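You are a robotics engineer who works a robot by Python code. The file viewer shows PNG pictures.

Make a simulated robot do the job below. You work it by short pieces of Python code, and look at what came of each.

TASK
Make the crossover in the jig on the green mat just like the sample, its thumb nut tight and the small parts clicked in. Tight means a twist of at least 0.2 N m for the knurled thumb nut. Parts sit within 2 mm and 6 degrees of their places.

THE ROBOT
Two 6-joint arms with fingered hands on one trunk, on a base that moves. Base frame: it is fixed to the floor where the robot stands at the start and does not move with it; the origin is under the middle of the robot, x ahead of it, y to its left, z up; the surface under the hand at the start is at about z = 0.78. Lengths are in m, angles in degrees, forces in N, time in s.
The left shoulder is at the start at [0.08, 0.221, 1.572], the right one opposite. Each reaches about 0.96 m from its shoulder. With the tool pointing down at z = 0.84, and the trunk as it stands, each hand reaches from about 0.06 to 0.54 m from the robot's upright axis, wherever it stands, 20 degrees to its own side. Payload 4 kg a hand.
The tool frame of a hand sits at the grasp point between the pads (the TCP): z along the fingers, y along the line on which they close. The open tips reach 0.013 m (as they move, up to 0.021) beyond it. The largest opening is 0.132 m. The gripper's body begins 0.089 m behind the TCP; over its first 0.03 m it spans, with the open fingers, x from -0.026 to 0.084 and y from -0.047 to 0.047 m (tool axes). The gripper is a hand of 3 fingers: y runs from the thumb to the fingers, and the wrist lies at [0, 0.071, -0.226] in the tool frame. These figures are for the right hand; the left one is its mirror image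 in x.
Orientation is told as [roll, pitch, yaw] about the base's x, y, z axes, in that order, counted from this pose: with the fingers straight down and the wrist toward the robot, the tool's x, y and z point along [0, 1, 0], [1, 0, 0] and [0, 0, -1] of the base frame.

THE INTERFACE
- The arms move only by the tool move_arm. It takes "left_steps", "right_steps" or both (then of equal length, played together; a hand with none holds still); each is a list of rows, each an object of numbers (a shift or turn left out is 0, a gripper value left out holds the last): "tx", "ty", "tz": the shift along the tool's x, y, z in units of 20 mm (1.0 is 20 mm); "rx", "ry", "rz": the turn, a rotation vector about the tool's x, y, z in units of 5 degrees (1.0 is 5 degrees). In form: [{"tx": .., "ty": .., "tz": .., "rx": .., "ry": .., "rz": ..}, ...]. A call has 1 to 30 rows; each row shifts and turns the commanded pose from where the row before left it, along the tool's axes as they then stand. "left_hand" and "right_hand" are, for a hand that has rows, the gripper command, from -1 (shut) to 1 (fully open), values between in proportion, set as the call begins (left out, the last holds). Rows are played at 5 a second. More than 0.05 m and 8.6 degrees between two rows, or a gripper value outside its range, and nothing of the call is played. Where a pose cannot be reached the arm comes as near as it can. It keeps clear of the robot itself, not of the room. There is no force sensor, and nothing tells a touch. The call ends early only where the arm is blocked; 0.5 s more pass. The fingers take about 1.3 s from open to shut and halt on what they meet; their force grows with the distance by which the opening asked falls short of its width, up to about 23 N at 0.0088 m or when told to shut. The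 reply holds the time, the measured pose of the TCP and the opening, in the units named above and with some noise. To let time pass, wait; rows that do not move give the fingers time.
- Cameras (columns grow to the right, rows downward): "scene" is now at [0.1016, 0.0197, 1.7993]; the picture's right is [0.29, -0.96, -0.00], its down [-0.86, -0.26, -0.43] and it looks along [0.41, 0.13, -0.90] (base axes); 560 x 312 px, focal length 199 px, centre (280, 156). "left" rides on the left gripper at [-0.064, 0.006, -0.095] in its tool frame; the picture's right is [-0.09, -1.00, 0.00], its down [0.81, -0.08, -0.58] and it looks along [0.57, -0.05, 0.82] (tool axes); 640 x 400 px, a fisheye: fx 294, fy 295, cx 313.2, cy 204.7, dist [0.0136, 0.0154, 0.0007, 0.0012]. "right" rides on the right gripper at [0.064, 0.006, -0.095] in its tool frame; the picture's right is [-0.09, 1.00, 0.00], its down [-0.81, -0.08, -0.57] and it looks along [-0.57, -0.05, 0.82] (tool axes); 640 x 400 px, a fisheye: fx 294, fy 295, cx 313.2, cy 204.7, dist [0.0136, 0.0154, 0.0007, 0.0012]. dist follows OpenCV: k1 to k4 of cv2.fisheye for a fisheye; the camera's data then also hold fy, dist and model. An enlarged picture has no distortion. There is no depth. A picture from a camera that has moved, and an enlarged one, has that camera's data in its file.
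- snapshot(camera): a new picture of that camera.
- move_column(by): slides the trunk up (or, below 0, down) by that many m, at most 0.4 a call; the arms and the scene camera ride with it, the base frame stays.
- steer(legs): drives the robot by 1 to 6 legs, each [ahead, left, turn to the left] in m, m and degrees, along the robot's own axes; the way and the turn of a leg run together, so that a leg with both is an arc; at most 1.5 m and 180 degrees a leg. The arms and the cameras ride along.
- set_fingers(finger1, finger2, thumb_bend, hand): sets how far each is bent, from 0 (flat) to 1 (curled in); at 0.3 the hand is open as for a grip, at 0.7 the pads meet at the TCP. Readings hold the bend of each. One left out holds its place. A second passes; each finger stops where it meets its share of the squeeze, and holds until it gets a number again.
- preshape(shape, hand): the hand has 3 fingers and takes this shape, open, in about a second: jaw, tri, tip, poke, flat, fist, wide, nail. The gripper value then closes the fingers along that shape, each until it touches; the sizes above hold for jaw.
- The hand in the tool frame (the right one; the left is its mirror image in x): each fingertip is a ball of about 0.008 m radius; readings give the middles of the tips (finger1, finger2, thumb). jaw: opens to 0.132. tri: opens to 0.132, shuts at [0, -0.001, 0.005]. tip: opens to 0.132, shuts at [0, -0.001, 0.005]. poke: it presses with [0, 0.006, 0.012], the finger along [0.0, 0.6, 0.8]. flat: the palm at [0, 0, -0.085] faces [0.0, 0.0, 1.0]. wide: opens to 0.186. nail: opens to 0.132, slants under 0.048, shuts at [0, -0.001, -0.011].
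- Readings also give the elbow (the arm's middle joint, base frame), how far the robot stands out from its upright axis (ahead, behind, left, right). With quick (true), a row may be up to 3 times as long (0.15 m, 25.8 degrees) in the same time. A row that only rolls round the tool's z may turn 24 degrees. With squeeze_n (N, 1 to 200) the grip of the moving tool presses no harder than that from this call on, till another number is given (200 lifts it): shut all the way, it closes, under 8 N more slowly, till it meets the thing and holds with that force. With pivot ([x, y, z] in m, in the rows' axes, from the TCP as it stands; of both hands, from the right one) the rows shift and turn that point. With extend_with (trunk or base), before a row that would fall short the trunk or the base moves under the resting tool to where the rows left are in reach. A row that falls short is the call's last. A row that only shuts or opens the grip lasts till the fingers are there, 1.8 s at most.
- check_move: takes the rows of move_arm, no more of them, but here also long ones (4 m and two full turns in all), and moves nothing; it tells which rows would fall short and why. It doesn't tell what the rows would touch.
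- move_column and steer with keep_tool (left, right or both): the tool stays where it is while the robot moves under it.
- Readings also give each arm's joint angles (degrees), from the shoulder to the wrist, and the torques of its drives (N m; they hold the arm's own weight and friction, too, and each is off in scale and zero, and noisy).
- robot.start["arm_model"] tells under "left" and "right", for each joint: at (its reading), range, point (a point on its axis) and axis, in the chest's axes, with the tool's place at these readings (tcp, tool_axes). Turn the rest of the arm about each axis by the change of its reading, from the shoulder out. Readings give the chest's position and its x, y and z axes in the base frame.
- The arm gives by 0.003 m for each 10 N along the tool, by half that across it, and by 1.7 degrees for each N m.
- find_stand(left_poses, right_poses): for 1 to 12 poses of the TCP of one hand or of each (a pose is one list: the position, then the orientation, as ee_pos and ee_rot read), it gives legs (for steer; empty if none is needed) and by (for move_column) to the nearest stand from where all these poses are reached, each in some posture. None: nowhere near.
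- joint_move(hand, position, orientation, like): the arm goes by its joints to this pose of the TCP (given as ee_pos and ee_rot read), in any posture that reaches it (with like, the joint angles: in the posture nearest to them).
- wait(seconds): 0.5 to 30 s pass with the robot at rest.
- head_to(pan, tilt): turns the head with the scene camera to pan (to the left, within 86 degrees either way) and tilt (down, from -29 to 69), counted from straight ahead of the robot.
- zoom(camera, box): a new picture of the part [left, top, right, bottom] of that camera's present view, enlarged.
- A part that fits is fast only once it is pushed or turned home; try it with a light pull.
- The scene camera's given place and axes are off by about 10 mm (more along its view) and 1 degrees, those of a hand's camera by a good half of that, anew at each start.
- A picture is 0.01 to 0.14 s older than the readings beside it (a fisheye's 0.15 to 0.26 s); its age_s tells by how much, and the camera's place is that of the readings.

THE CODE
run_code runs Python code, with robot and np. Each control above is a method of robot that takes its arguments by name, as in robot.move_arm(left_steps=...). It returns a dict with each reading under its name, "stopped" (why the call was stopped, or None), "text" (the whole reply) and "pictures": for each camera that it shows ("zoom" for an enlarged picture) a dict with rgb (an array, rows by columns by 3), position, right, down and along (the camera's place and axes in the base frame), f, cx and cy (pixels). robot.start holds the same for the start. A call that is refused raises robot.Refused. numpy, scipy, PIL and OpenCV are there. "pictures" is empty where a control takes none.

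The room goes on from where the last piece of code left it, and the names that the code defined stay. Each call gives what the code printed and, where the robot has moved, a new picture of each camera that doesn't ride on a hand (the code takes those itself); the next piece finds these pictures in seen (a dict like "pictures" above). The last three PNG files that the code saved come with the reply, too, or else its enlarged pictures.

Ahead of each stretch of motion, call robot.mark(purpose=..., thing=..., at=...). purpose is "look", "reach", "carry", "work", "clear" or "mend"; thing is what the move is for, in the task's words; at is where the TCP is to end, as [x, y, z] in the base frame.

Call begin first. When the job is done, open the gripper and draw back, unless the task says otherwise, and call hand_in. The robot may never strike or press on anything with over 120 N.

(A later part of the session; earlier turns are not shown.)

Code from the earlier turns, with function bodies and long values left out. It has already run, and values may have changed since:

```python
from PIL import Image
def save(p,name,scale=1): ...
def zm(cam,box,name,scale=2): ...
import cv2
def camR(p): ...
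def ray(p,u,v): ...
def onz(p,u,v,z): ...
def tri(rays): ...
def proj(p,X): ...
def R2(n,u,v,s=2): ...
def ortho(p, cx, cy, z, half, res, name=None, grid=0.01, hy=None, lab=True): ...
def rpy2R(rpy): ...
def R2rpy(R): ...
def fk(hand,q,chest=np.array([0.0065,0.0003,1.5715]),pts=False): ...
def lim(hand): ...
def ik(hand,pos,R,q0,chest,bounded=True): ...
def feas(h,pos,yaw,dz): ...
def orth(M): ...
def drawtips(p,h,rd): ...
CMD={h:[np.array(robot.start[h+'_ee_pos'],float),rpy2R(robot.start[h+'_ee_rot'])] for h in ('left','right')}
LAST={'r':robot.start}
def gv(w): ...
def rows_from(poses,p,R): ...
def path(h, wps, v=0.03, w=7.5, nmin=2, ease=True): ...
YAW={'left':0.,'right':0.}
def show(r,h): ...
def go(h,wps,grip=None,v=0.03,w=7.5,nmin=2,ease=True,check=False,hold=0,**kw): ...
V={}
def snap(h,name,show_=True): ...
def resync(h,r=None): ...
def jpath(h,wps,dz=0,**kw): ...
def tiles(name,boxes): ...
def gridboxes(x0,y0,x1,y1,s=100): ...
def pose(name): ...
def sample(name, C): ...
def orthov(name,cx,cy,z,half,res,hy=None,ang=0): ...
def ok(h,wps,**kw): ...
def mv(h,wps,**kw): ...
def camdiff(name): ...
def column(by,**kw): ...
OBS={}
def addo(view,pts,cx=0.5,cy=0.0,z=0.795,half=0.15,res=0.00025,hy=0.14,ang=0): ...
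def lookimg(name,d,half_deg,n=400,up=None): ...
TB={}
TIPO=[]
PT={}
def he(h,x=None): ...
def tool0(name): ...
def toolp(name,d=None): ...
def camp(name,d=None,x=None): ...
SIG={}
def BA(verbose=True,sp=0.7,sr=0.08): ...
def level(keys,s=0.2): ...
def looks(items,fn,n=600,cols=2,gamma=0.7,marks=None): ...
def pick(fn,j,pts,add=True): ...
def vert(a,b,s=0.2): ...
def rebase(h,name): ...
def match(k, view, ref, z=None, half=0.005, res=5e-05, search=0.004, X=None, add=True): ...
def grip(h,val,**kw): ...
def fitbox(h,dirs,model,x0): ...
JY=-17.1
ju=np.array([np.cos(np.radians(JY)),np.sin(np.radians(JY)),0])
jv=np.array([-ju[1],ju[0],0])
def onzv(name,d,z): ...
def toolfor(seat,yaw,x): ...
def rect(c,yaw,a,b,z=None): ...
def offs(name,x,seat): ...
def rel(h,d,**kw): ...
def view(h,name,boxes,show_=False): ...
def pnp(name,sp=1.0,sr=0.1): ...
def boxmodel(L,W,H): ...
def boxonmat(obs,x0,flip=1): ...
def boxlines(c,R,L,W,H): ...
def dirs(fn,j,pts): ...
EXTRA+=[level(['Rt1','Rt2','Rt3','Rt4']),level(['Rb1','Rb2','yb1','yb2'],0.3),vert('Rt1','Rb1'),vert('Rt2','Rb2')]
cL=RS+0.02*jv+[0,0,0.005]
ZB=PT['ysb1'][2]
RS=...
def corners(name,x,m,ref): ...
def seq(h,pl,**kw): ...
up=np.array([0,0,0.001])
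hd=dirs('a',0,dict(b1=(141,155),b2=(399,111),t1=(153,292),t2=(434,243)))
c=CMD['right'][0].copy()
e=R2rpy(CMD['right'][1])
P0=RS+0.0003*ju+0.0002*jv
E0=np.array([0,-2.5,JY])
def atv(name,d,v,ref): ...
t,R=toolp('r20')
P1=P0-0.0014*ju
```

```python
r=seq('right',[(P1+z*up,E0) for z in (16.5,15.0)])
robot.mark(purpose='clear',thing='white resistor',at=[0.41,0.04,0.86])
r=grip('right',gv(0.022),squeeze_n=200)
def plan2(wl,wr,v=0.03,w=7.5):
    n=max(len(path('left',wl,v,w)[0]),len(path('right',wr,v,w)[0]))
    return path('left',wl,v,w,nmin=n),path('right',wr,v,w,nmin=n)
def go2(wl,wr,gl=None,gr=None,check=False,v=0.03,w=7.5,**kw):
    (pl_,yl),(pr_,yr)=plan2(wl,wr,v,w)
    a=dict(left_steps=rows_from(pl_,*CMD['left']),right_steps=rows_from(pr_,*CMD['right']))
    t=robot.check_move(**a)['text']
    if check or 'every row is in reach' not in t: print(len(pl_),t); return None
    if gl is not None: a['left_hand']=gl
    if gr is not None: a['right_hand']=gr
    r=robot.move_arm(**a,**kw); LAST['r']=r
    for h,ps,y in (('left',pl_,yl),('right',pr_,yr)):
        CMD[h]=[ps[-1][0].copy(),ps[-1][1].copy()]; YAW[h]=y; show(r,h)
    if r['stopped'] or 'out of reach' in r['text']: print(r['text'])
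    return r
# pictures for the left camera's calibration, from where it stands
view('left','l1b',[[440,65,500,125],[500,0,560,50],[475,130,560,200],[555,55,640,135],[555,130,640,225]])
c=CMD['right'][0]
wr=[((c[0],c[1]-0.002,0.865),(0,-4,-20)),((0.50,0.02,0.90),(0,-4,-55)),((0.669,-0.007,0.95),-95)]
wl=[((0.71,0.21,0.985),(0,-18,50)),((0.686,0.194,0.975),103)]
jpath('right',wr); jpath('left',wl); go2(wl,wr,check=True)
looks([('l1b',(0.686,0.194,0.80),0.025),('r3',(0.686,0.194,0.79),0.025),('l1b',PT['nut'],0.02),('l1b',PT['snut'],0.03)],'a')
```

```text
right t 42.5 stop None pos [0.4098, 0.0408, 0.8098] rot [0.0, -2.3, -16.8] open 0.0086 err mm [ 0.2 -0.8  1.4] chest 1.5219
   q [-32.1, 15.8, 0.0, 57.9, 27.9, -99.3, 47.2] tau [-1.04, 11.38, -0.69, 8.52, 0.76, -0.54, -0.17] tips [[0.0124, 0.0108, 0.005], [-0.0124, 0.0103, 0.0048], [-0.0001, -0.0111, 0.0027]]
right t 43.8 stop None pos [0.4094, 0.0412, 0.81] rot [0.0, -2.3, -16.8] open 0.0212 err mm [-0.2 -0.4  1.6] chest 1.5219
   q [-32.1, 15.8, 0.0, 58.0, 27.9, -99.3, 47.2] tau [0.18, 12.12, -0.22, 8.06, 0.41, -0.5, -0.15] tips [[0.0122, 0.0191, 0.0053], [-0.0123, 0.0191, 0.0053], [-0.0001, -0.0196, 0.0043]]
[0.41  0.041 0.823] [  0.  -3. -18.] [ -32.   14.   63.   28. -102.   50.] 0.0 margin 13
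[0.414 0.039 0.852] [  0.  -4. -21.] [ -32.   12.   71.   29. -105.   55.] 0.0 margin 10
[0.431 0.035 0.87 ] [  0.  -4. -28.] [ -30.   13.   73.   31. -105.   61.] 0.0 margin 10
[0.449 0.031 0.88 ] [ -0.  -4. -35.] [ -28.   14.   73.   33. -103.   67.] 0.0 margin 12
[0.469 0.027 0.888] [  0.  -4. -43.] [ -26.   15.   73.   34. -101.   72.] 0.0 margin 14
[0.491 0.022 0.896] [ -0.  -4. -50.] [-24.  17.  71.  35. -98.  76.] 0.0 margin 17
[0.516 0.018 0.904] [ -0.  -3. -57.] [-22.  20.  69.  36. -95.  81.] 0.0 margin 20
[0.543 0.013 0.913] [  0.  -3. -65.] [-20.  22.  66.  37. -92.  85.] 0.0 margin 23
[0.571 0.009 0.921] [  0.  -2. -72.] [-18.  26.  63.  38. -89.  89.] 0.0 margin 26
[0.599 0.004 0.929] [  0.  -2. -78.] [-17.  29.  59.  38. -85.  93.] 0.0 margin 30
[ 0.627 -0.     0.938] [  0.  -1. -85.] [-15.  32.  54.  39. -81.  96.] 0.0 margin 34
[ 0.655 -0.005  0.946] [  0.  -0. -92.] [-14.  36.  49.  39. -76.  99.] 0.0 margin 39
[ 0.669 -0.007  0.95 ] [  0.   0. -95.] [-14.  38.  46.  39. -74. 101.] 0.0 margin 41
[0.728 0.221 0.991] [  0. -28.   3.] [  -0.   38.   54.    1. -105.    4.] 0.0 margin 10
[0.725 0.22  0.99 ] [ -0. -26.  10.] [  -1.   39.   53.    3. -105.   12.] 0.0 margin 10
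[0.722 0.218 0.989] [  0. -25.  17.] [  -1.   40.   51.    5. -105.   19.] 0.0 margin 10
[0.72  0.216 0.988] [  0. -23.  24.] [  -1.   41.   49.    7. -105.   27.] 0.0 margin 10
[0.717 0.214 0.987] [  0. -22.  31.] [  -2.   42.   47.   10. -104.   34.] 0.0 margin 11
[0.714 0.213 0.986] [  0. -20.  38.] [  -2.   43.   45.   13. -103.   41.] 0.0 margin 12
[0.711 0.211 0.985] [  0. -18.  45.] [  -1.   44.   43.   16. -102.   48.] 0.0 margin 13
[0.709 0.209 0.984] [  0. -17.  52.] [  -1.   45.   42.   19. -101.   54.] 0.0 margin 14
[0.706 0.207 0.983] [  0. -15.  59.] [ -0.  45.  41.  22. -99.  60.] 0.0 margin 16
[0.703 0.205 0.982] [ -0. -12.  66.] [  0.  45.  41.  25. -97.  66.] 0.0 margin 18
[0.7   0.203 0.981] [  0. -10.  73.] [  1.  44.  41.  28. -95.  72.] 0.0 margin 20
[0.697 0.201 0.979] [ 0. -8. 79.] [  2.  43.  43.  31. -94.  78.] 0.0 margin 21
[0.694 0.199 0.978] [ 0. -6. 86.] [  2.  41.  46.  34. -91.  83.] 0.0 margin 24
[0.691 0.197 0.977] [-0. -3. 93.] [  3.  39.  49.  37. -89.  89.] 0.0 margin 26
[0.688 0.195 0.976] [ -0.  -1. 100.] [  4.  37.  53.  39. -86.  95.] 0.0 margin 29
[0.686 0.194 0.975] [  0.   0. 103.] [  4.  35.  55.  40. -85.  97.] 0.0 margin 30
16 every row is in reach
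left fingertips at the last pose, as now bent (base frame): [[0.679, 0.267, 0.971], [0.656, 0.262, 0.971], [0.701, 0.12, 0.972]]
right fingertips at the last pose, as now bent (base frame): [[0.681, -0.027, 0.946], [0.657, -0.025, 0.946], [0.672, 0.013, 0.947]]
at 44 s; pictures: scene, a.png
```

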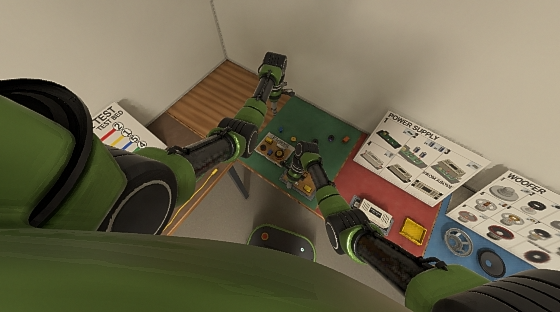

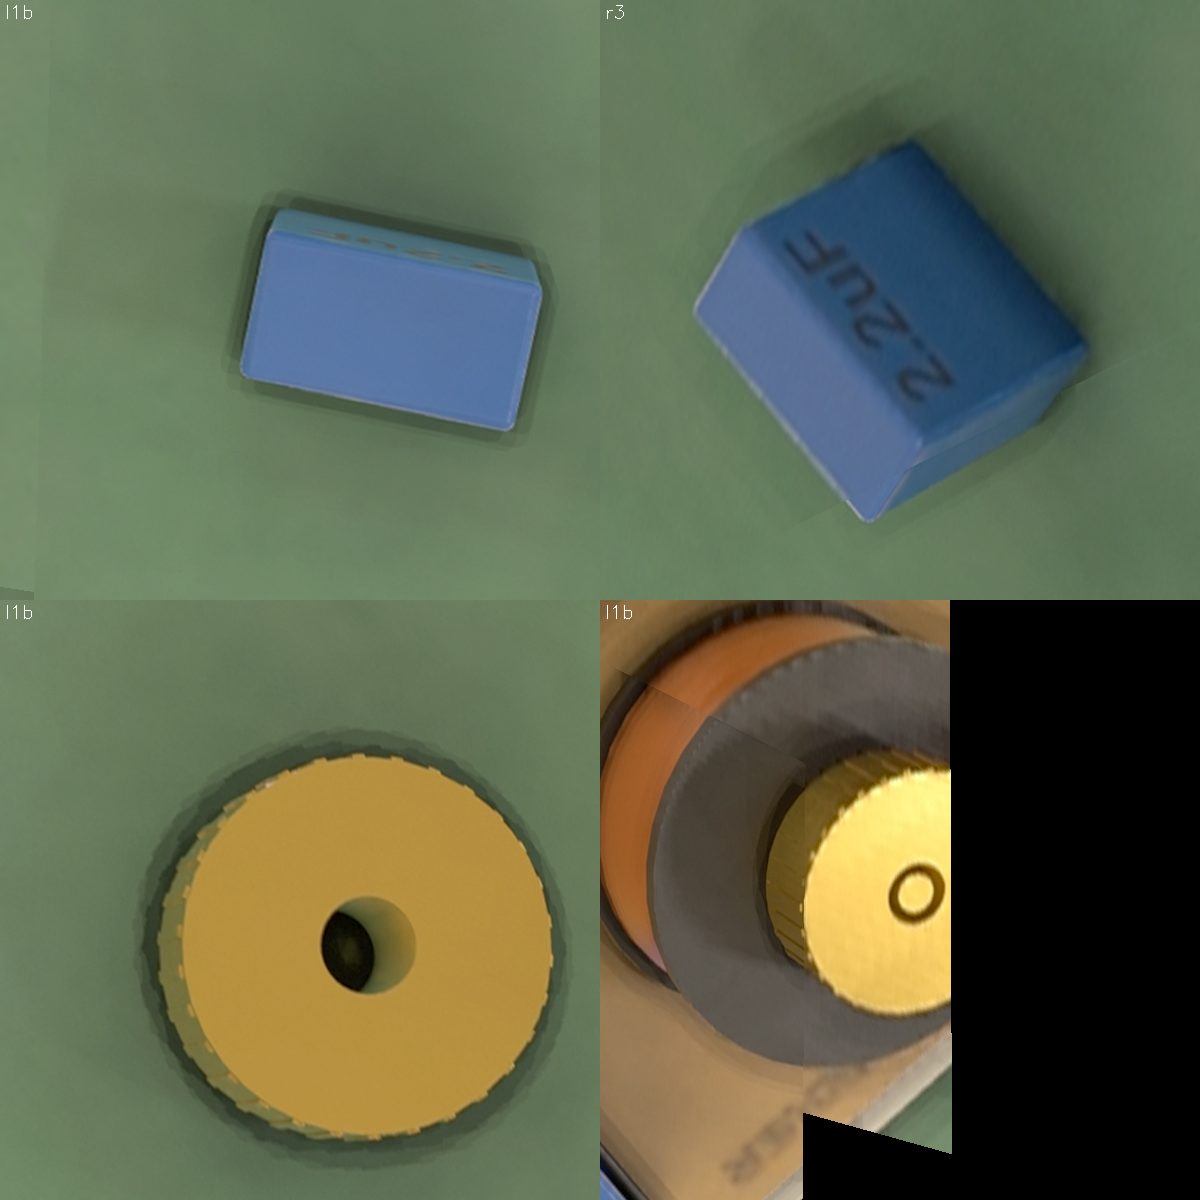

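```python
# corner names for the left tool at yaw ~103: tool x points to -x, tool y to +y
pick('a',0,dict(Bt4=(268,233),Bt1=(544,284),Bt2=(512,433),Bt3=(239,376),Bb4=(281,208),Bb1=(534,258)))
pick('a',1,dict(Bt4=(745,229),Bt3=(694,312),Bt2=(869,523),Bt1=(921,447),Bb4=(914,139),Bb1=(1091,351)))
pick('a',2,dict(nut=(368,945))); pick('a',3,dict(snut=(917,893)))
EXTRA+=[level(['Bt1','Bt2','Bt3','Bt4']),level(['Bb1','Bb4','yb1','yb2'],0.3),vert('Bt1','Bb1'),vert('Bt4','Bb4')]
BA(False,sp=1.0)
for k in ('Bt1','Bt2','Bt3','Bt4','Bb1','Bb4'): print(k,PT[k])
BC=np.mean([PT['Bt%d'%i] for i in (1,2,3,4)],0); dx=PT['Bt4']+PT['Bt3']-PT['Bt1']-PT['Bt2']; BY=np.degrees(np.arctan2(dx[1],dx[0]))+90
print(BC,BY,np.linalg.norm(dx)/2,np.linalg.norm(PT['Bt1']-PT['Bt2']))
wl=[((0.71,0.21,0.985),(0,-18,50)),((BC[0],BC[1],0.965),BY)]
robot.mark(purpose='reach',thing='blue capacitor (left hand) and red coil (right hand)',at=[BC[0],BC[1],0.802])
r=go2(wl,wr,gl=gv(0.032),gr=gv(0.046))
view('left','l2',[],True); view('right','r23',[],True);
```

```text
HE right [ 3.8  -2.02 -0.87 -0.17 -0.62 -0.13] [0.52 0.48 0.71 0.1  0.1  0.12]
HE left [ 1.6  10.12 -3.66 -0.14  0.05  0.04] [2.39 2.01 2.18 0.4  0.42 0.36]
Bt1 [0.6737 0.1879 0.8005]
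Bt2 [0.6715 0.2006 0.8004]
Bt3 [0.6949 0.2048 0.8004]
Bt4 [0.697  0.1923 0.8004]
Bb1 [0.6737 0.1879 0.7804]
Bb4 [0.697  0.1922 0.7803]
[0.6842 0.1964 0.8005] 100.41570008460171 0.023751174870572368 0.012871991657023744
left t 47.9 stop None pos [0.6819, 0.1952, 0.9644] rot [0.1, -0.1, 100.1] open 0.0319 err mm [-2.3 -1.2 -0.6] chest 1.5222
   q [4.2, 35.1, 0.0, 53.9, 39.7, -85.4, 93.9] tau [0.24, 19.33, 0.19, 6.1, 0.73, -0.03, -0.12] tips [[-0.0118, 0.024, 0.0047], [0.0112, 0.024, 0.0055], [0.0002, -0.0247, 0.0039]]
right t 47.9 stop None pos [0.6699, -0.0063, 0.9507] rot [0.0, 0.3, -94.7] open 0.0452 err mm [0.9 0.7 0.7] chest 1.5222
   q [-13.7, 37.9, 0.0, 46.7, 39.5, -73.9, 100.6] tau [0.03, 17.66, -0.81, 9.88, 0.51, -0.1, -0.12] tips [[0.0117, 0.031, 0.0043], [-0.0121, 0.031, 0.0046], [-0.0002, -0.0325, 0.0045]]
at 48 s; pictures: scene, l2.png, r23.png
```

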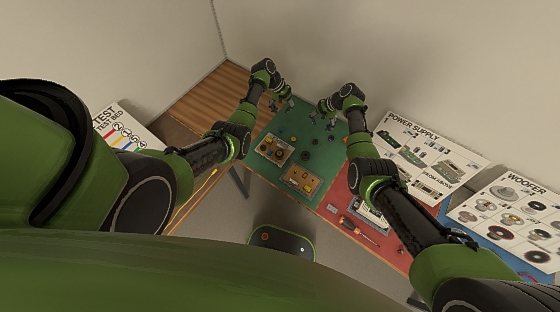

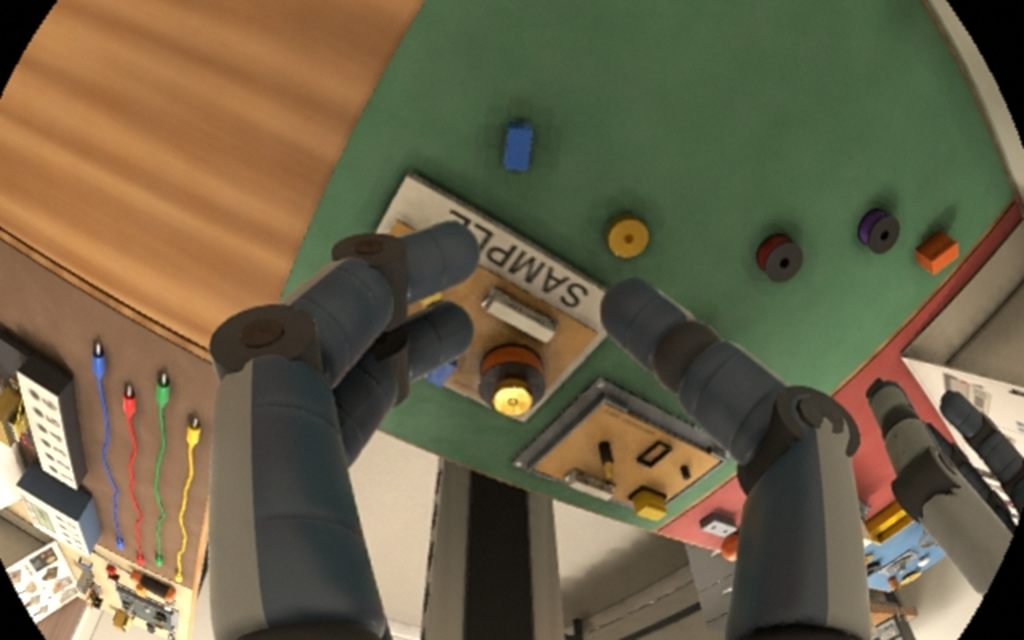

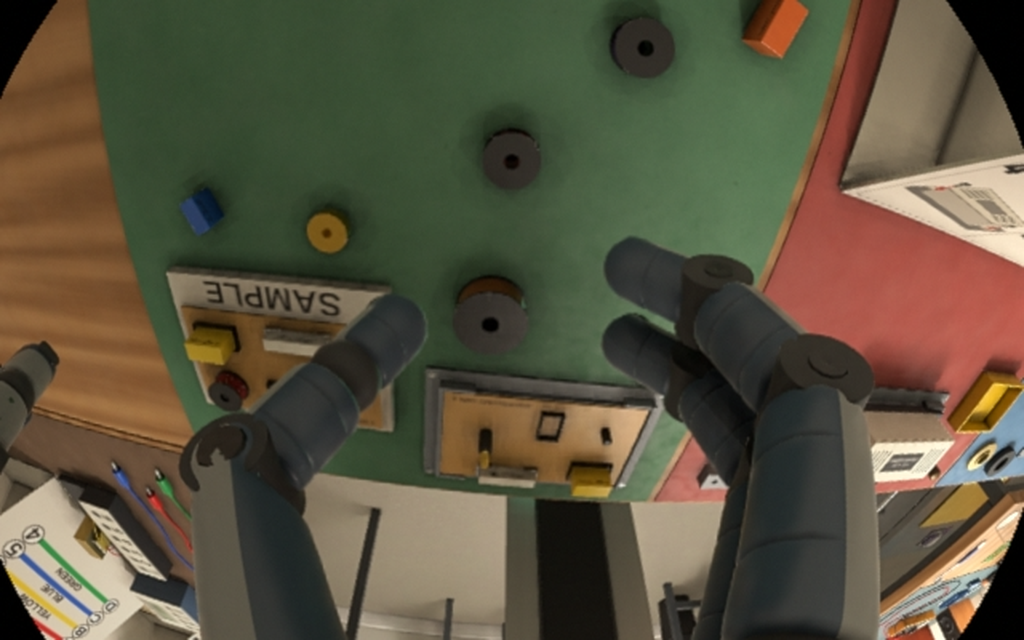

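```python
tiles('l2',[[295,62,355,122],[365,120,425,180],[457,132,517,192],[290,215,350,275],[350,225,410,285],[305,265,365,325],[245,125,315,240],[365,160,430,225]])
tiles('r23',[[290,70,350,130],[275,170,335,230],[175,115,235,175],[100,100,160,160],[255,220,330,315],[325,235,420,320]])
looks([('l2',BC,0.02),('l2',PT['nut'],0.02),('l2',PT['red'],0.025),('l2',PT['snut'],0.025),('l2',PT['scrA'],0.02),('l2',PT['scrD'],0.02)],'a',n=450,cols=3,marks=[PT[k] for k in ('nut','red','snut','scrA','scrD','Bt1','Bt2','Bt3','Bt4')])
ims=[]
for name in ('l0','l2'):
    row=[]
    for i,tp in enumerate(V[name]['rd']['left_fingertips']):
        tc,Rc=he('left'); c=Rc.T@(np.array(tp)-tc)
        im,back,fwd,s=lookimg(name,c,8,420); TB[name,i]=back
        im=np.clip((im/255.)**0.7*255,0,255).astype(np.uint8).copy()
        rad=0.008/np.linalg.norm(c)/s; print(name,i,round(rad,1))
        cv2.circle(im,(210,210),int(rad),(255,0,0),1); row.append(im)
    ims.append(np.hstack(row))
Image.fromarray(np.vstack(ims)).save('tips.png')
r=column(-0.12)
view('left','l3',[],True); view('right','r24',[],False);
```

```text
l0 0 92.2
l0 1 85.9
l0 2 79.4
l2 0 103.6
l2 1 93.5
l2 2 94.2
left t 49.9 stop None pos [0.6827, 0.1959, 0.8457] rot [0.1, -0.1, 100.1] open 0.0319 err mm [-1.5 -0.5  0.7] chest 1.4041
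   q [4.2, 35.2, 0.0, 53.5, 39.8, -85.2, 93.7] tau [-0.02, 19.66, 0.28, 5.81, 0.79, 0.16, -0.18] tips [[-0.0118, 0.024, 0.0047], [0.0112, 0.024, 0.0055], [0.0002, -0.0247, 0.0039]]
right t 49.9 stop None pos [0.6695, -0.0077, 0.8319] rot [0.1, 0.3, -94.7] open 0.0452 err mm [ 0.5 -0.7  1.9] chest 1.4041
   q [-13.7, 38.0, 0.0, 46.2, 39.6, -73.6, 100.3] tau [-0.13, 18.96, -0.58, 9.24, 0.74, 0.06, -0.22] tips [[0.0117, 0.031, 0.0043], [-0.0121, 0.031, 0.0046], [-0.0002, -0.0325, 0.0045]]
[0.0055, 0.0002, 1.4041] [[1.0, 0.0, -0.0035], [0.0, 1.0, -0.0005], [0.0035, 0.0005, 1.0]] [-0.0013, 0.0035, -0.2]
at 50 s; pictures: scene, a.png, tips.png, l3.png
```

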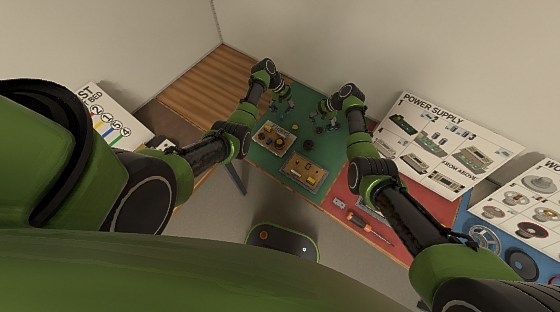

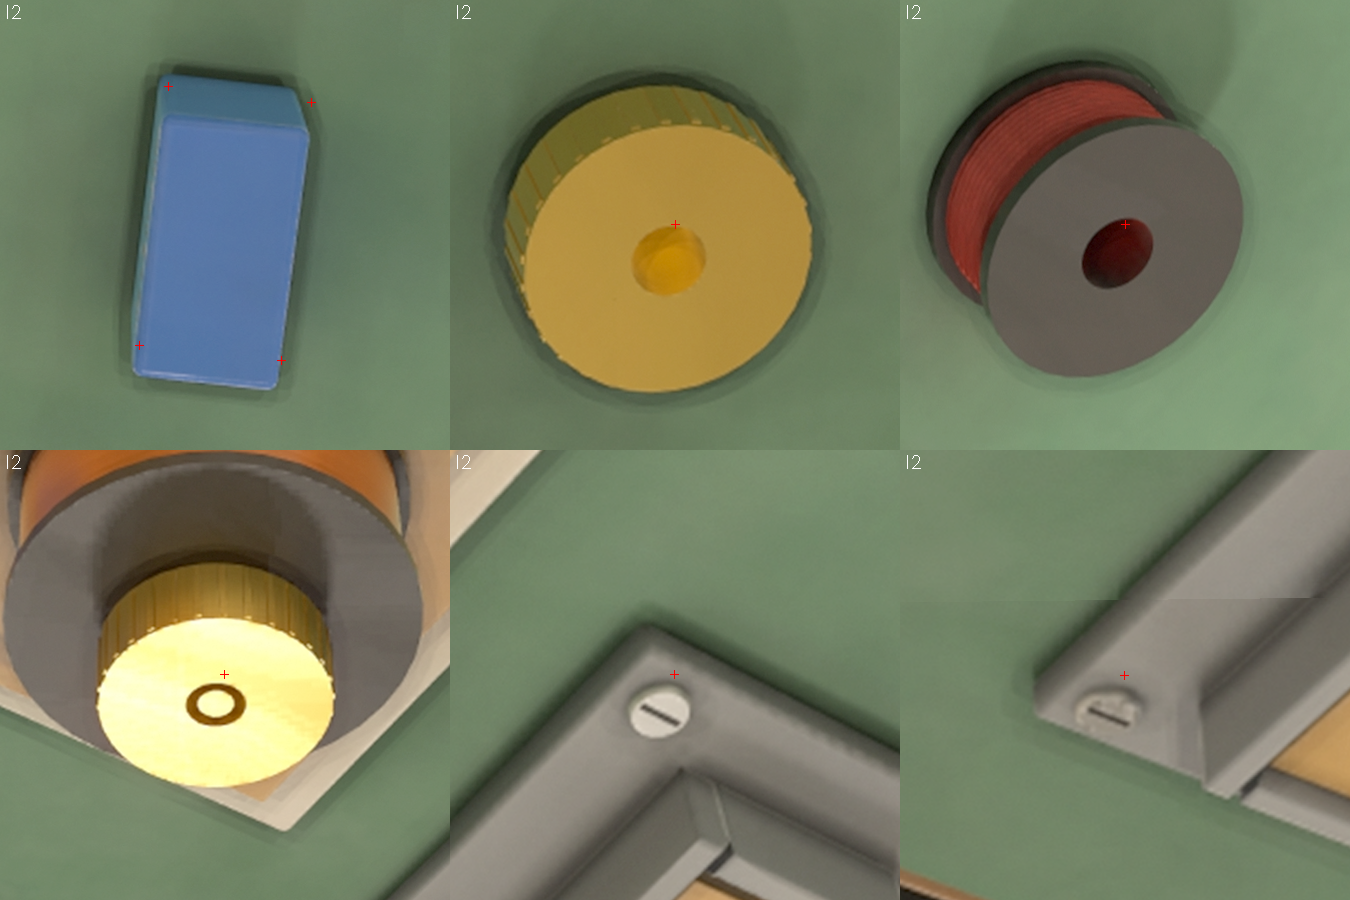

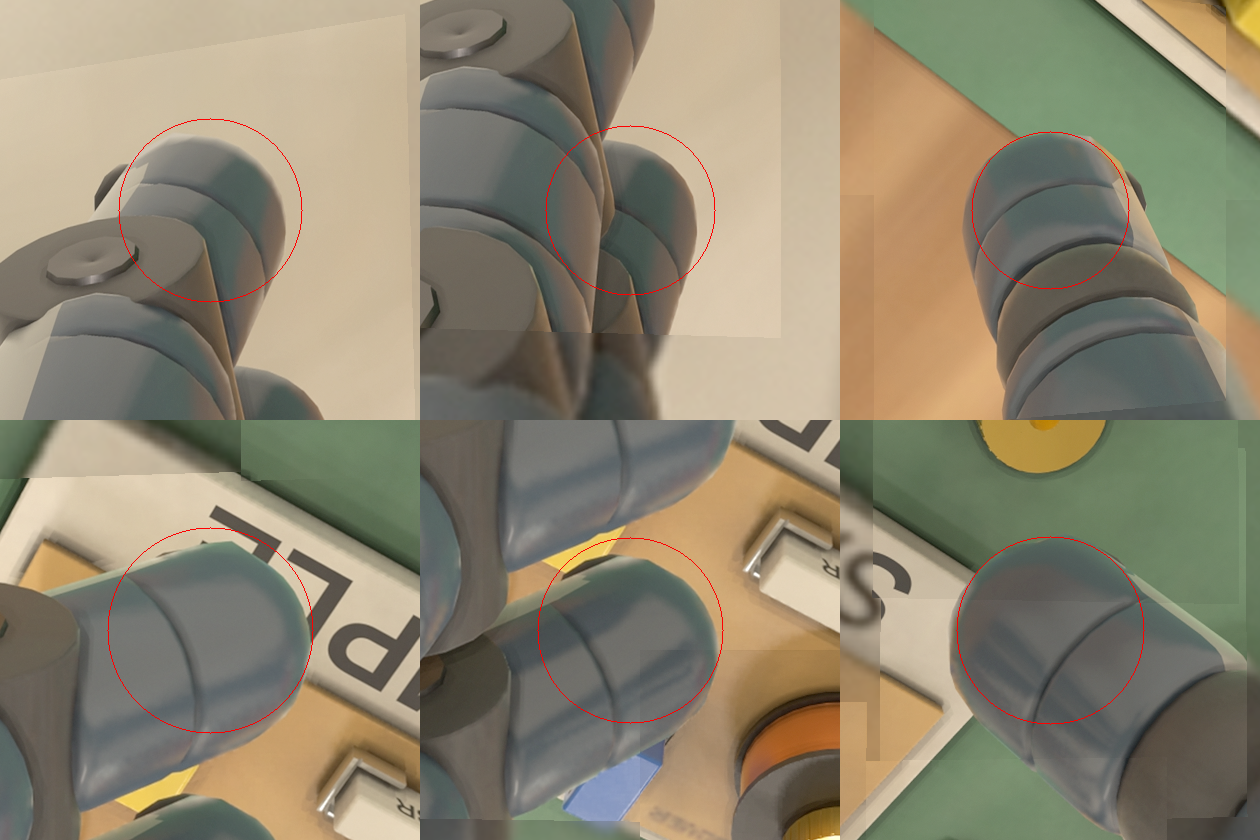

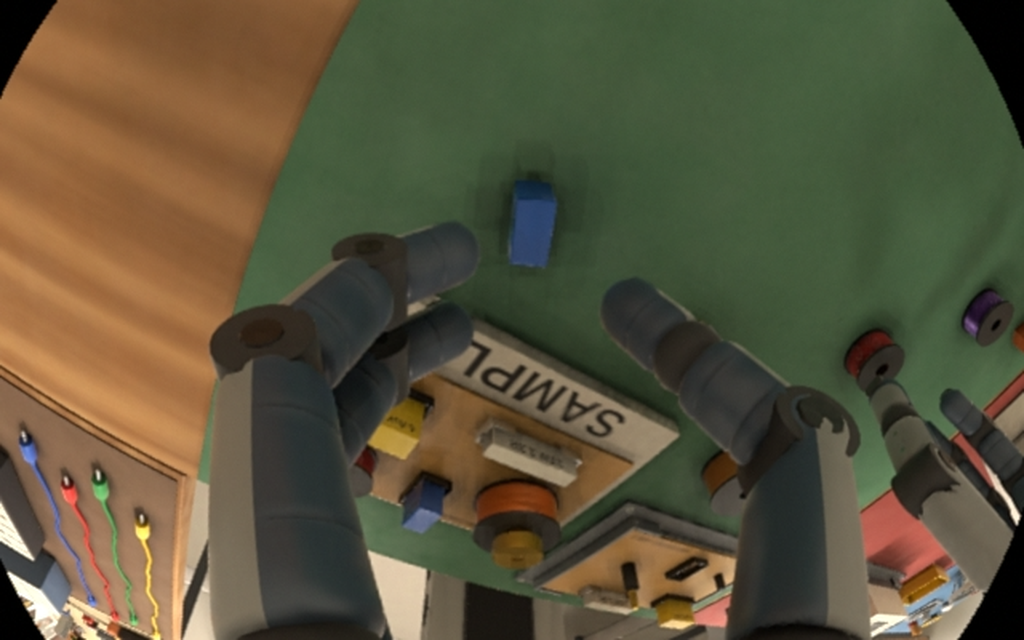

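```python
for (name,i),(u,v) in {('l0',0):(198,224),('l0',1):(197,221),('l0',2):(205,213),('l2',0):(214,219),('l2',1):(207,226),('l2',2):(205,211)}.items():
    TIPO.append(('left',np.array(V[name]['rd']['left_fingertips'][i]),TB[name,i](u,v)))
pick('a',0,dict(Bt3=(162,117),Bt4=(311,129),Bt1=(278,391),Bt2=(134,376),Bb4=(296,87)))
pick('a',1,dict(nut=(669,260))); pick('a',2,dict(red=(1117,253))); pick('a',3,dict(snut=(216,704))); pick('a',4,dict(scrA=(660,715))); pick('a',5,dict(scrD=(1108,717)))
BA(False,sp=1.0)
tiles('l3',[[300,105,370,175],[515,195,580,255],[292,310,355,370],[365,295,425,350]])
tiles('r24',[[275,110,375,210],[100,125,170,190],[25,110,85,170]])
looks([('l3',BC,0.02),('l3',PT['red'],0.025),('l3',PT['snut'],0.025),('l3',PT['scrA'],0.02),('r24',PT['red'],0.022),('r24',PT['nut'],0.02)],'a',n=450,cols=3,marks=[PT[k] for k in ('nut','red','snut','scrA','scrD','Bt1','Bt2','Bt3','Bt4')])
```

```text
HE right [ 3.46 -1.85 -0.79 -0.17 -0.64 -0.12] [0.42 0.4  0.58 0.1  0.09 0.09]
HE left [ 1.85 10.16 -2.8   0.19  0.3   0.09] [0.54 0.63 0.67 0.14 0.17 0.13]
at 50 s; pictures: a.png
```

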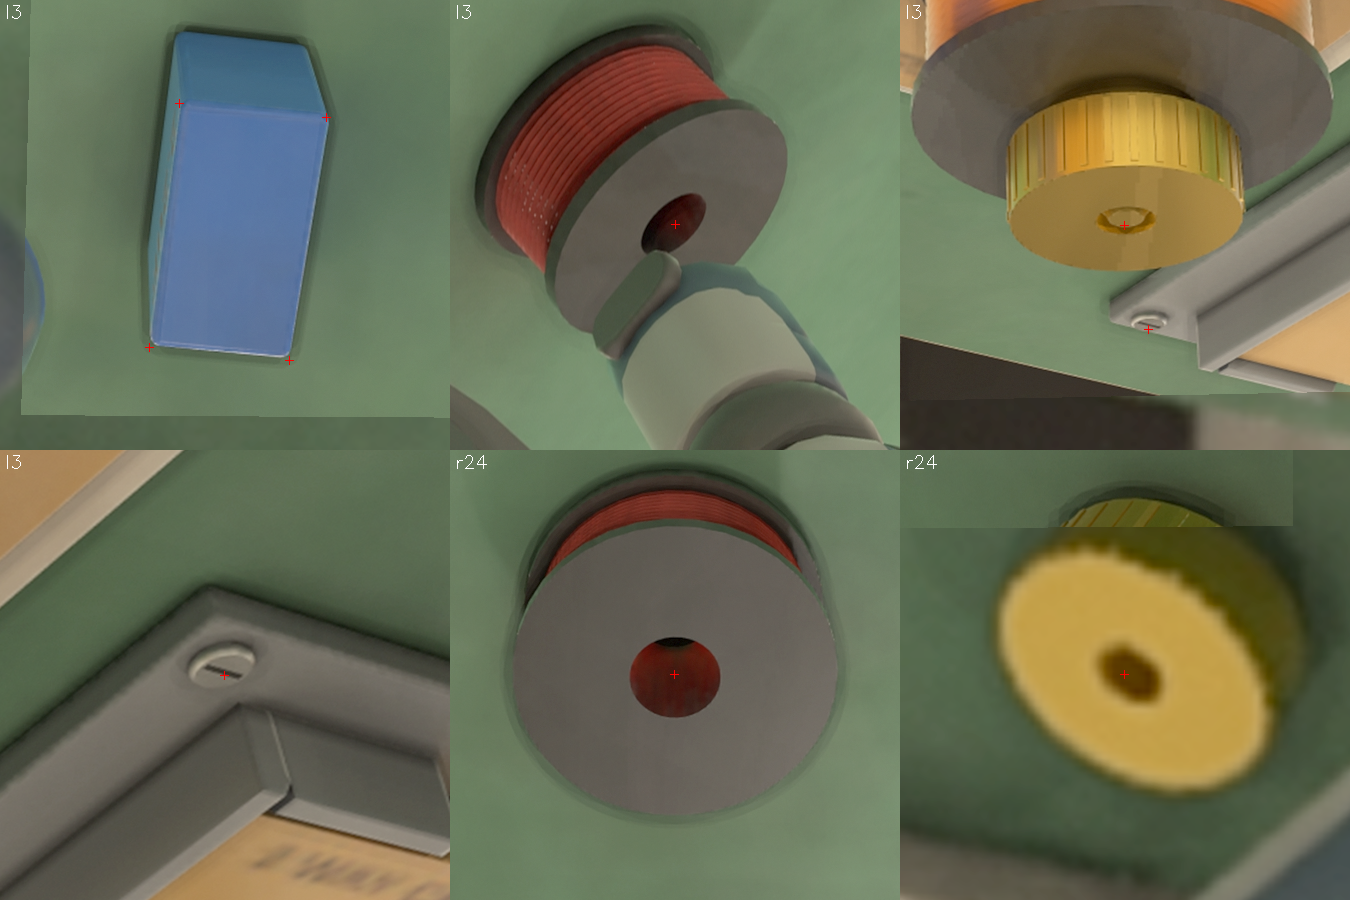

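```python
pick('a',0,dict(Bt3=(181,103),Bt4=(330,116),Bt1=(291,358),Bt2=(151,347),Bb4=(305,43)))
pick('a',1,dict(red=(674,223))); pick('a',2,dict(snut=(1127,221),scrD=(1150,323))); pick('a',3,dict(scrA=(224,671)))
pick('a',4,dict(red=(675,677))); pick('a',5,dict(nut=(1129,674))); SIG['r24','nut']=2
BA(False,sp=1.0)
BC=np.mean([PT['Bt%d'%i] for i in (1,2,3,4)],0); dx=PT['Bt4']+PT['Bt3']-PT['Bt1']-PT['Bt2']; BY=np.degrees(np.arctan2(dx[1],dx[0]))+90
Lb=np.linalg.norm(dx)*500; Wb=np.linalg.norm(PT['Bt1']-PT['Bt2']+PT['Bt4']-PT['Bt3'])*500; Hb=(BC[2]-PT['Bb4'][2])*1000; ZM=PT['Bb4'][2]
print(BC,BY,Lb,Wb,Hb,PT['red'],PT['nut'],PT['big'],PT['ysb1'][2],ZM)
rebase('left','l3')
Rg=rpy2R([0,-4,BY]); tg=np.array([BC[0],BC[1],ZM+0.0135])-Rg@np.array([0,-0.0003,0.0045])
robot.mark(purpose='reach',thing='blue capacitor',at=list(tg))
r=mv('left',[(tg,(0,-4,BY))],grip=gv(0.027),v=0.016,hold=1)
view('left','l4',[[285,130,390,245],[292,340,355,400],[530,225,600,295]])
looks([('l4',BC,0.03)],'a',n=1000,cols=1,marks=[np.array([PT['Bt%d'%i] for i in (1,2,3,4,1)])])
looks([('l4',PT['red'],0.025),('l4',PT['snut'],0.025)],'b',n=450,marks=[PT[k] for k in ('nut','red','snut','scrA','scrD')])
```

```text
HE right [ 3.39 -1.82 -0.85 -0.16 -0.65 -0.12] [0.4  0.39 0.55 0.09 0.09 0.08]
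HE left [ 1.58 10.32 -2.72  0.1   0.34  0.09] [0.47 0.55 0.62 0.12 0.14 0.11]
[0.6836 0.1951 0.8013] 100.33353841616905 23.682400185310648 12.86012275087604 20.335946783985868 [ 0.6688 -0.0074  0.7965] [0.6476 0.1109 0.7934] [0.5698 0.0233 0.8025] 0.7937944229921552 0.7809143746367421
rebase by mm [-2.  -0.9  0.7] rpy [  0.07  -0.07 100.11]
left t 51.2 stop None pos [0.6836, 0.1942, 0.798] rot [-0.1, -3.7, 100.6] open 0.028 err mm [ 0.  -0.9 -0.9] chest 1.4016
   q [2.7, 38.1, 0.0, 41.3, 37.0, -76.6, 89.8] tau [0.15, 19.34, 0.11, 5.55, 0.63, 0.07, -0.21] tips [[-0.0121, 0.0207, 0.0048], [0.0115, 0.0206, 0.0051], [-0.0002, -0.0229, 0.0036]]
at 51 s; pictures: scene, a.png, b.png
```

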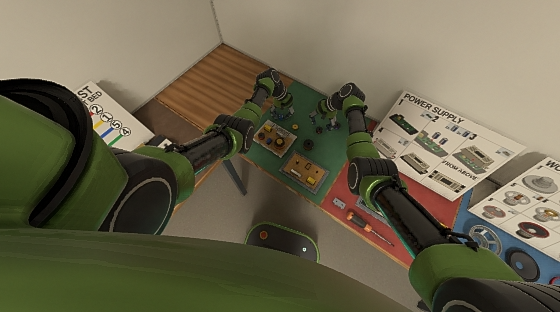

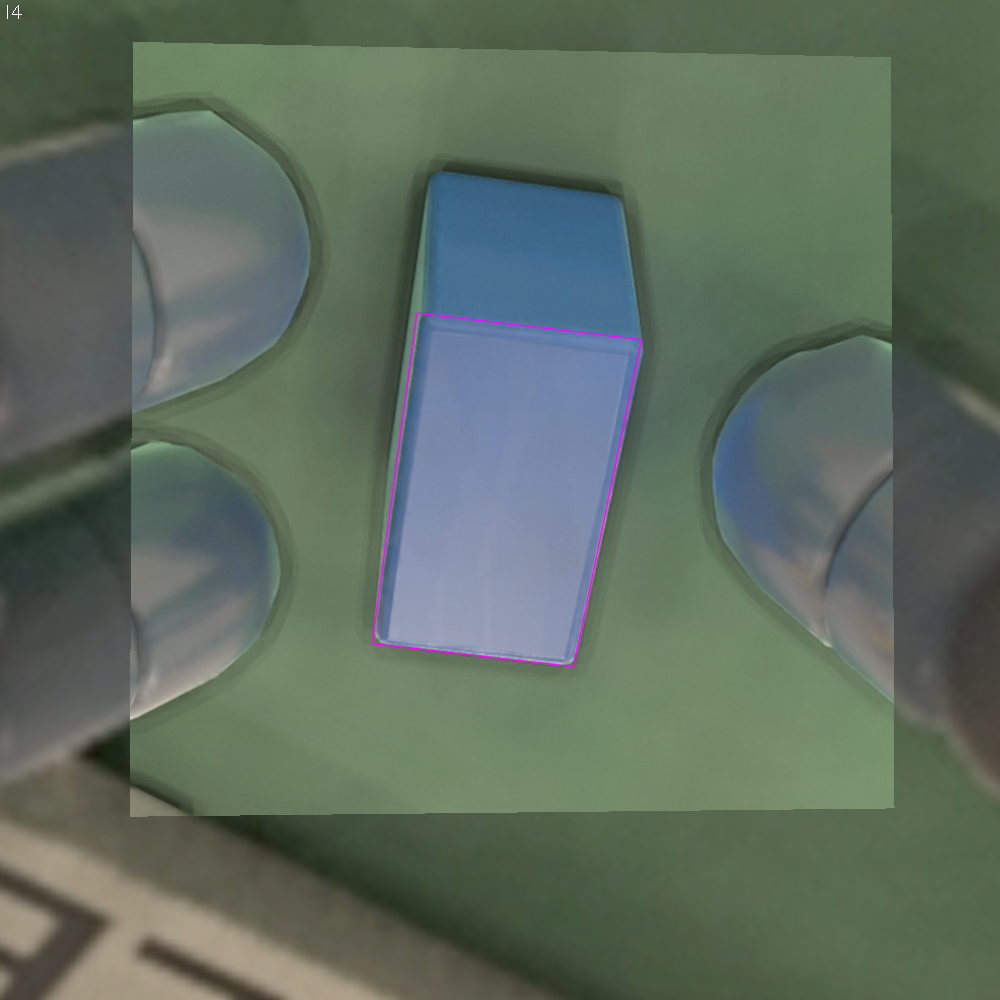

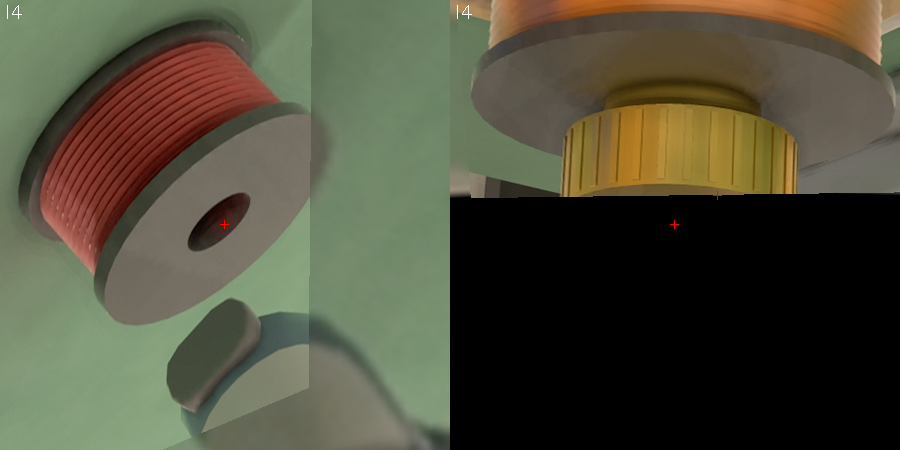

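```python
pick('a',0,dict(Bt3=(423,317),Bt4=(643,342),Bt1=(574,667),Bt2=(374,645),Bb4=(622,195))); pick('b',0,dict(red=(219,222)))
hd=dirs('a',0,dict(t3=(423,317),t4=(643,342),t1=(574,667),t2=(374,645),b4=(622,195),b3=(431,169)))
mb=boxmodel(Lb,Wb,Hb)
xb=fitbox('left',hd,mb,np.array([0,0,18,4,0,0.]))
pnp('l4'); t,R=toolp('l4'); cc=R.T@(BC-t)*1000; print(cc)
if abs(cc[0])<1.2:
    r=grip('left',-1.0)
    view('left','l5',[[285,130,390,245]])
    looks([('l5',BC,0.03)],'a',n=1000,cols=1,marks=[np.array([PT['Bt%d'%i] for i in (1,2,3,4,1)])])
```

```text
fit [-0.21 -0.42 17.71  3.5  -0.18  0.55] rms 0.058
l4 pnp [ 1.06  1.19  0.96 -0.06  0.01 -0.  ] rms 0.46 tcp [0.6837 0.1945 0.7989] vs cmd mm [ 0.16 -0.6  -0.01]
[ 0.0407  0.7836 -2.2855]
left t 52.6 stop None pos [0.6841, 0.1942, 0.7982] rot [0.0, -3.7, 100.6] open 0.0104 err mm [ 0.5 -0.9 -0.7] chest 1.4016
   q [2.7, 38.1, 0.0, 41.3, 37.0, -76.6, 89.8] tau [0.21, 20.34, 0.31, 5.62, 0.72, 0.07, -0.18] tips [[-0.0125, 0.0145, 0.0049], [0.0119, 0.0144, 0.0045], [0.0002, -0.0097, 0.0026]]
at 53 s; pictures: scene, a.png
```

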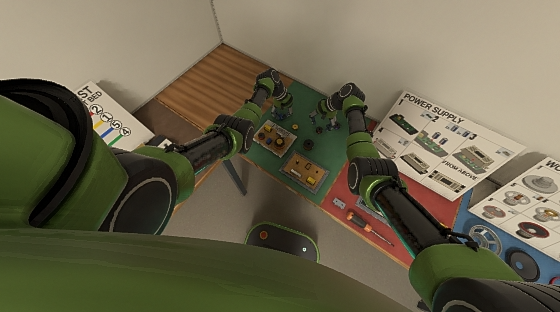

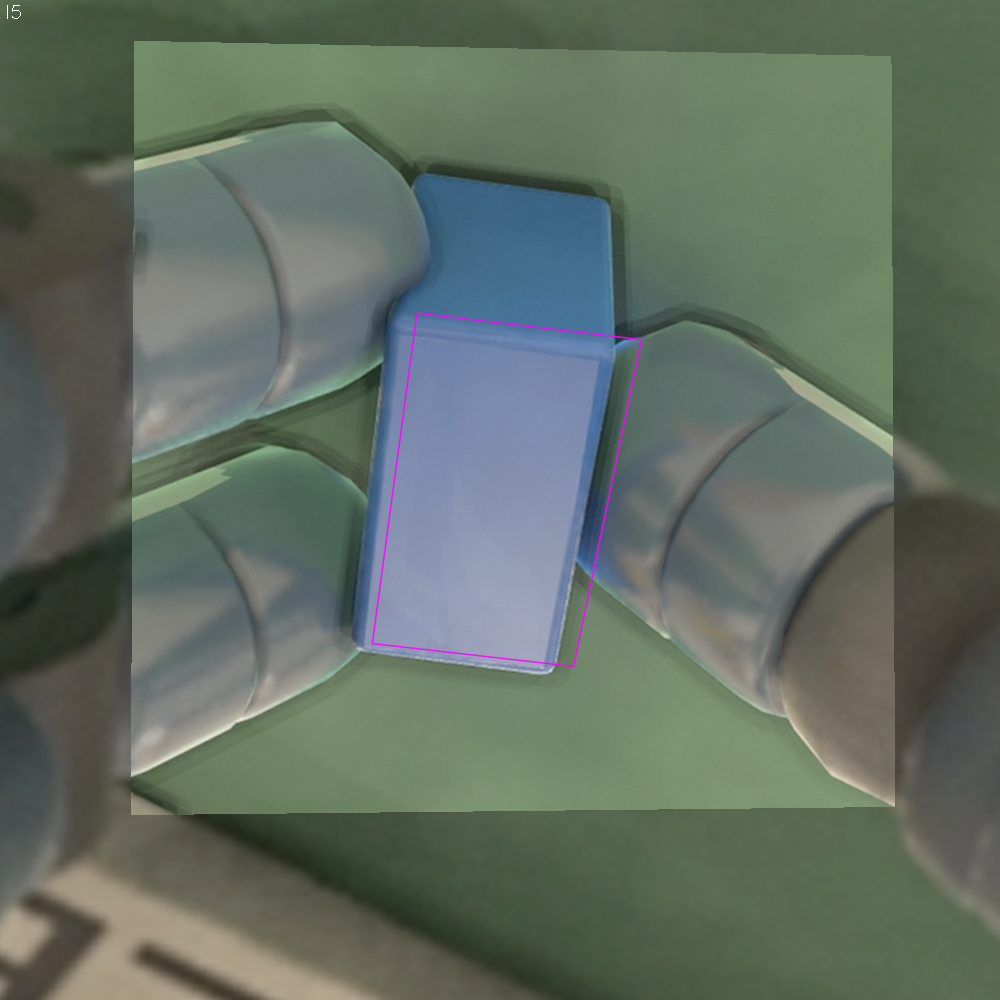

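```python
hd=dirs('a',0,dict(t3=(388,320),t4=(616,346),t1=(552,676),t2=(352,650),b4=(610,198),b3=(416,171)))
xb=fitbox('left',hd,mb,xb)
def ontoolx(name,u,v,x):
    p=V[name]; K=np.array([[p['f'],0,p['cx']],[0,p['fy'],p['cy']],[0,0,1.]])
    q=cv2.fisheye.undistortPoints(np.array([[[u,v]]],float),K,np.array(p['dist'],float))[0,0]
    tc,Rc=he(p['hand']); d=Rc@np.array([q[0],q[1],1]); return np.round((tc+d*(x-tc[0])/d[0])*1000,1)
im=V['l5']['rgb'].copy()
# tool-frame grid in the plane of the near finger's side
tc,Rc=he('left'); I=np.array(Image.fromarray(np.clip((im/255.)**0.7*255,0,255).astype(np.uint8)).resize((1280,800),Image.LANCZOS))
pp=dict(V['l5']); pp.update(position=tc,right=Rc[:,0],down=Rc[:,1],along=Rc[:,2])
for y in range(10,71,10):
    uv=proj(pp,np.array([[-0.012,y/1000,z/1000] for z in range(-70,21,5)]))*2; cv2.polylines(I,[uv.astype(np.int32)],False,(255,255,0),1); cv2.putText(I,str(y),tuple(uv[-1].astype(int)),0,0.45,(255,255,255),1)
for z in range(-70,21,10):
    uv=proj(pp,np.array([[-0.012,y/1000,z/1000] for y in range(10,71,5)]))*2; cv2.polylines(I,[uv.astype(np.int32)],False,(255,255,0),1); cv2.putText(I,str(z),tuple(uv[-1].astype(int)-[30,0]),0,0.45,(255,255,255),1)
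Image.fromarray(I).save('g.png')
```

```text
fit [-0.48  0.49 16.3   5.99 -0.26 -0.42] rms 0.057
at 53 s; pictures: g.png
```

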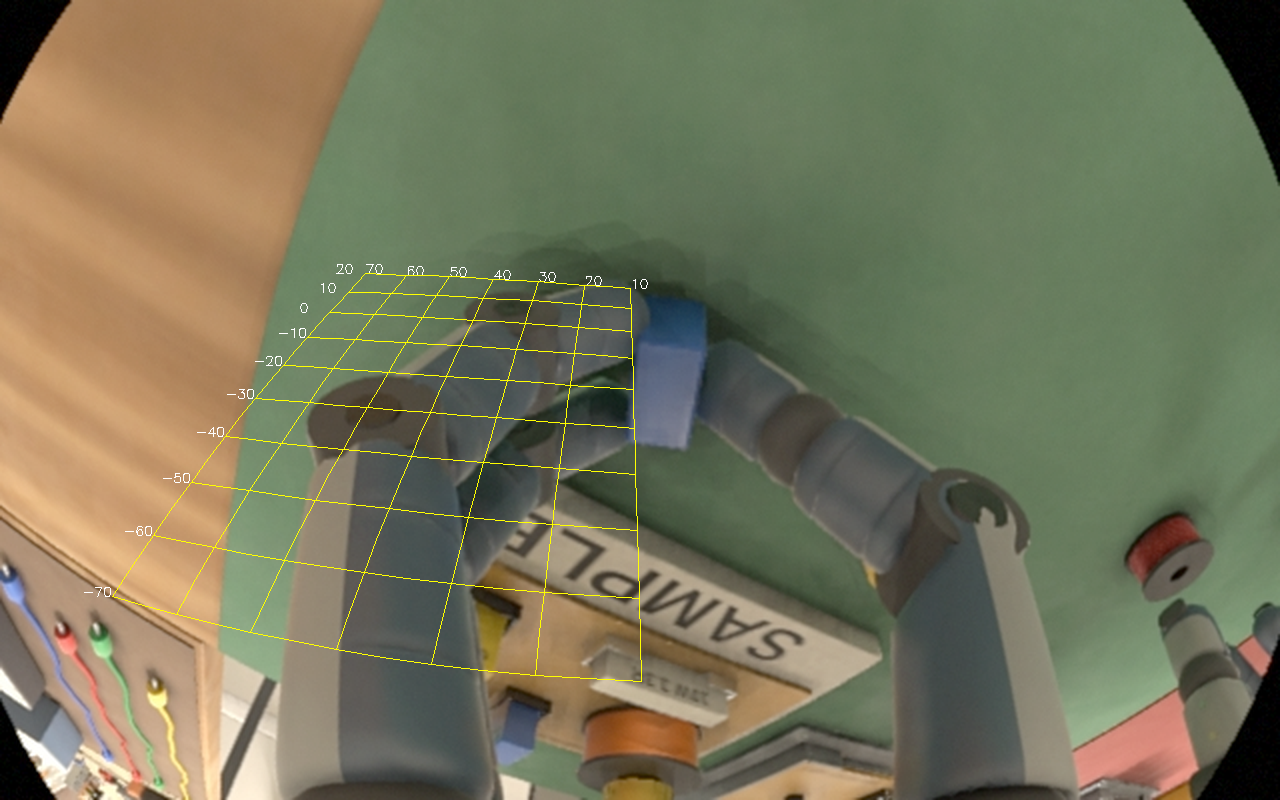

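```python
ZB=PT['ysb1'][2]; ZT=PT['T1'][2]
shift=-0.0012*ju+0.0009*jv
BS=np.mean([PT['bs%d'%i] for i in (1,2,3,4)],0)+shift; BS[2]=ZB; print(BS)
t,e=toolfor(BS,JY+90,xb); print(t,e)
rebase('left','l4'); c=CMD['left'][0]
wps=[((c[0],c[1],0.868),(0,-4,100)),((0.55,0.10,0.875),(0,-5,85)),((t[0]+0.003,t[1]-0.003,0.875),e),(t+[0,0,0.016],e)]
jpath('left',wps)
robot.mark(purpose='carry',thing='blue capacitor',at=list(t))
r=mv('left',wps,hold=1)
view('left','l6',[[285,105,390,245]],True);
```

```text
[ 0.4618 -0.003   0.7938]
[ 0.4607 -0.0049  0.81  ] [ 0.2793 -5.9854 72.4642]
rebase by mm [ 0.2 -0.6 -0. ] rpy [ -0.12  -3.78 100.6 ]
[0.684 0.195 0.814] [ -0.  -4. 100.] [  3.  37.  45.  36. -80.  92.] 0.0 margin 35
[0.681 0.193 0.843] [ -0.  -4. 100.] [  2.  36.  53.  36. -85.  96.] 0.0 margin 30
[0.664 0.18  0.862] [-0. -4. 98.] [  1.  32.  63.  36. -90.  98.] 0.0 margin 25
[0.64  0.164 0.869] [-0. -4. 95.] [ -0.  28.  70.  36. -94. 100.] 0.0 margin 21
[0.616 0.147 0.872] [ 0. -5. 92.] [ -2.  25.  77.  36. -96. 100.] 0.0 margin 19
[0.592 0.129 0.873] [ 0. -5. 90.] [ -5.  21.  82.  36. -98. 101.] 0.0 margin 17
[0.569 0.11  0.874] [ 0. -5. 87.] [  -7.   18.   86.   36. -100.  102.] 0.0 margin 15
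[0.547 0.09  0.874] [ 0. -5. 84.] [ -10.   16.   90.   36. -101.  103.] 0.0 margin 14
[0.527 0.069 0.875] [ 0. -5. 81.] [ -13.   14.   93.   35. -102.  103.] 0.0 margin 13
[0.507 0.046 0.875] [ 0. -5. 79.] [ -16.   12.   95.   35. -102.  104.] 0.0 margin 13
[0.489 0.023 0.874] [ 0. -6. 76.] [ -20.   11.   97.   35. -101.  105.] 0.0 margin 14
[0.47  0.002 0.866] [ 0. -6. 74.] [ -23.   10.   97.   35. -100.  105.] 0.0 margin 15
[ 0.462 -0.006  0.841] [ 0. -6. 72.] [-25.   9.  94.  34. -97. 104.] 0.0 margin 18
[ 0.461 -0.005  0.826] [ 0. -6. 72.] [-25.   8.  92.  34. -95. 102.] 0.0 margin 20
left t 56.1 stop None pos [0.4605, -0.0049, 0.827] rot [0.7, -6.0, 72.6] open 0.0104 err mm [-0.2  0.   1. ] chest 1.4028
   q [-24.9, 8.1, 0.0, 92.0, 33.8, -94.7, 102.1] tau [-0.77, 11.44, 0.48, 6.52, 0.69, 0.18, -0.09] tips [[-0.0126, 0.0141, 0.0032], [0.0119, 0.0128, 0.0047], [0.0002, -0.0097, 0.0026]]
at 56 s; pictures: scene, l6.png
```

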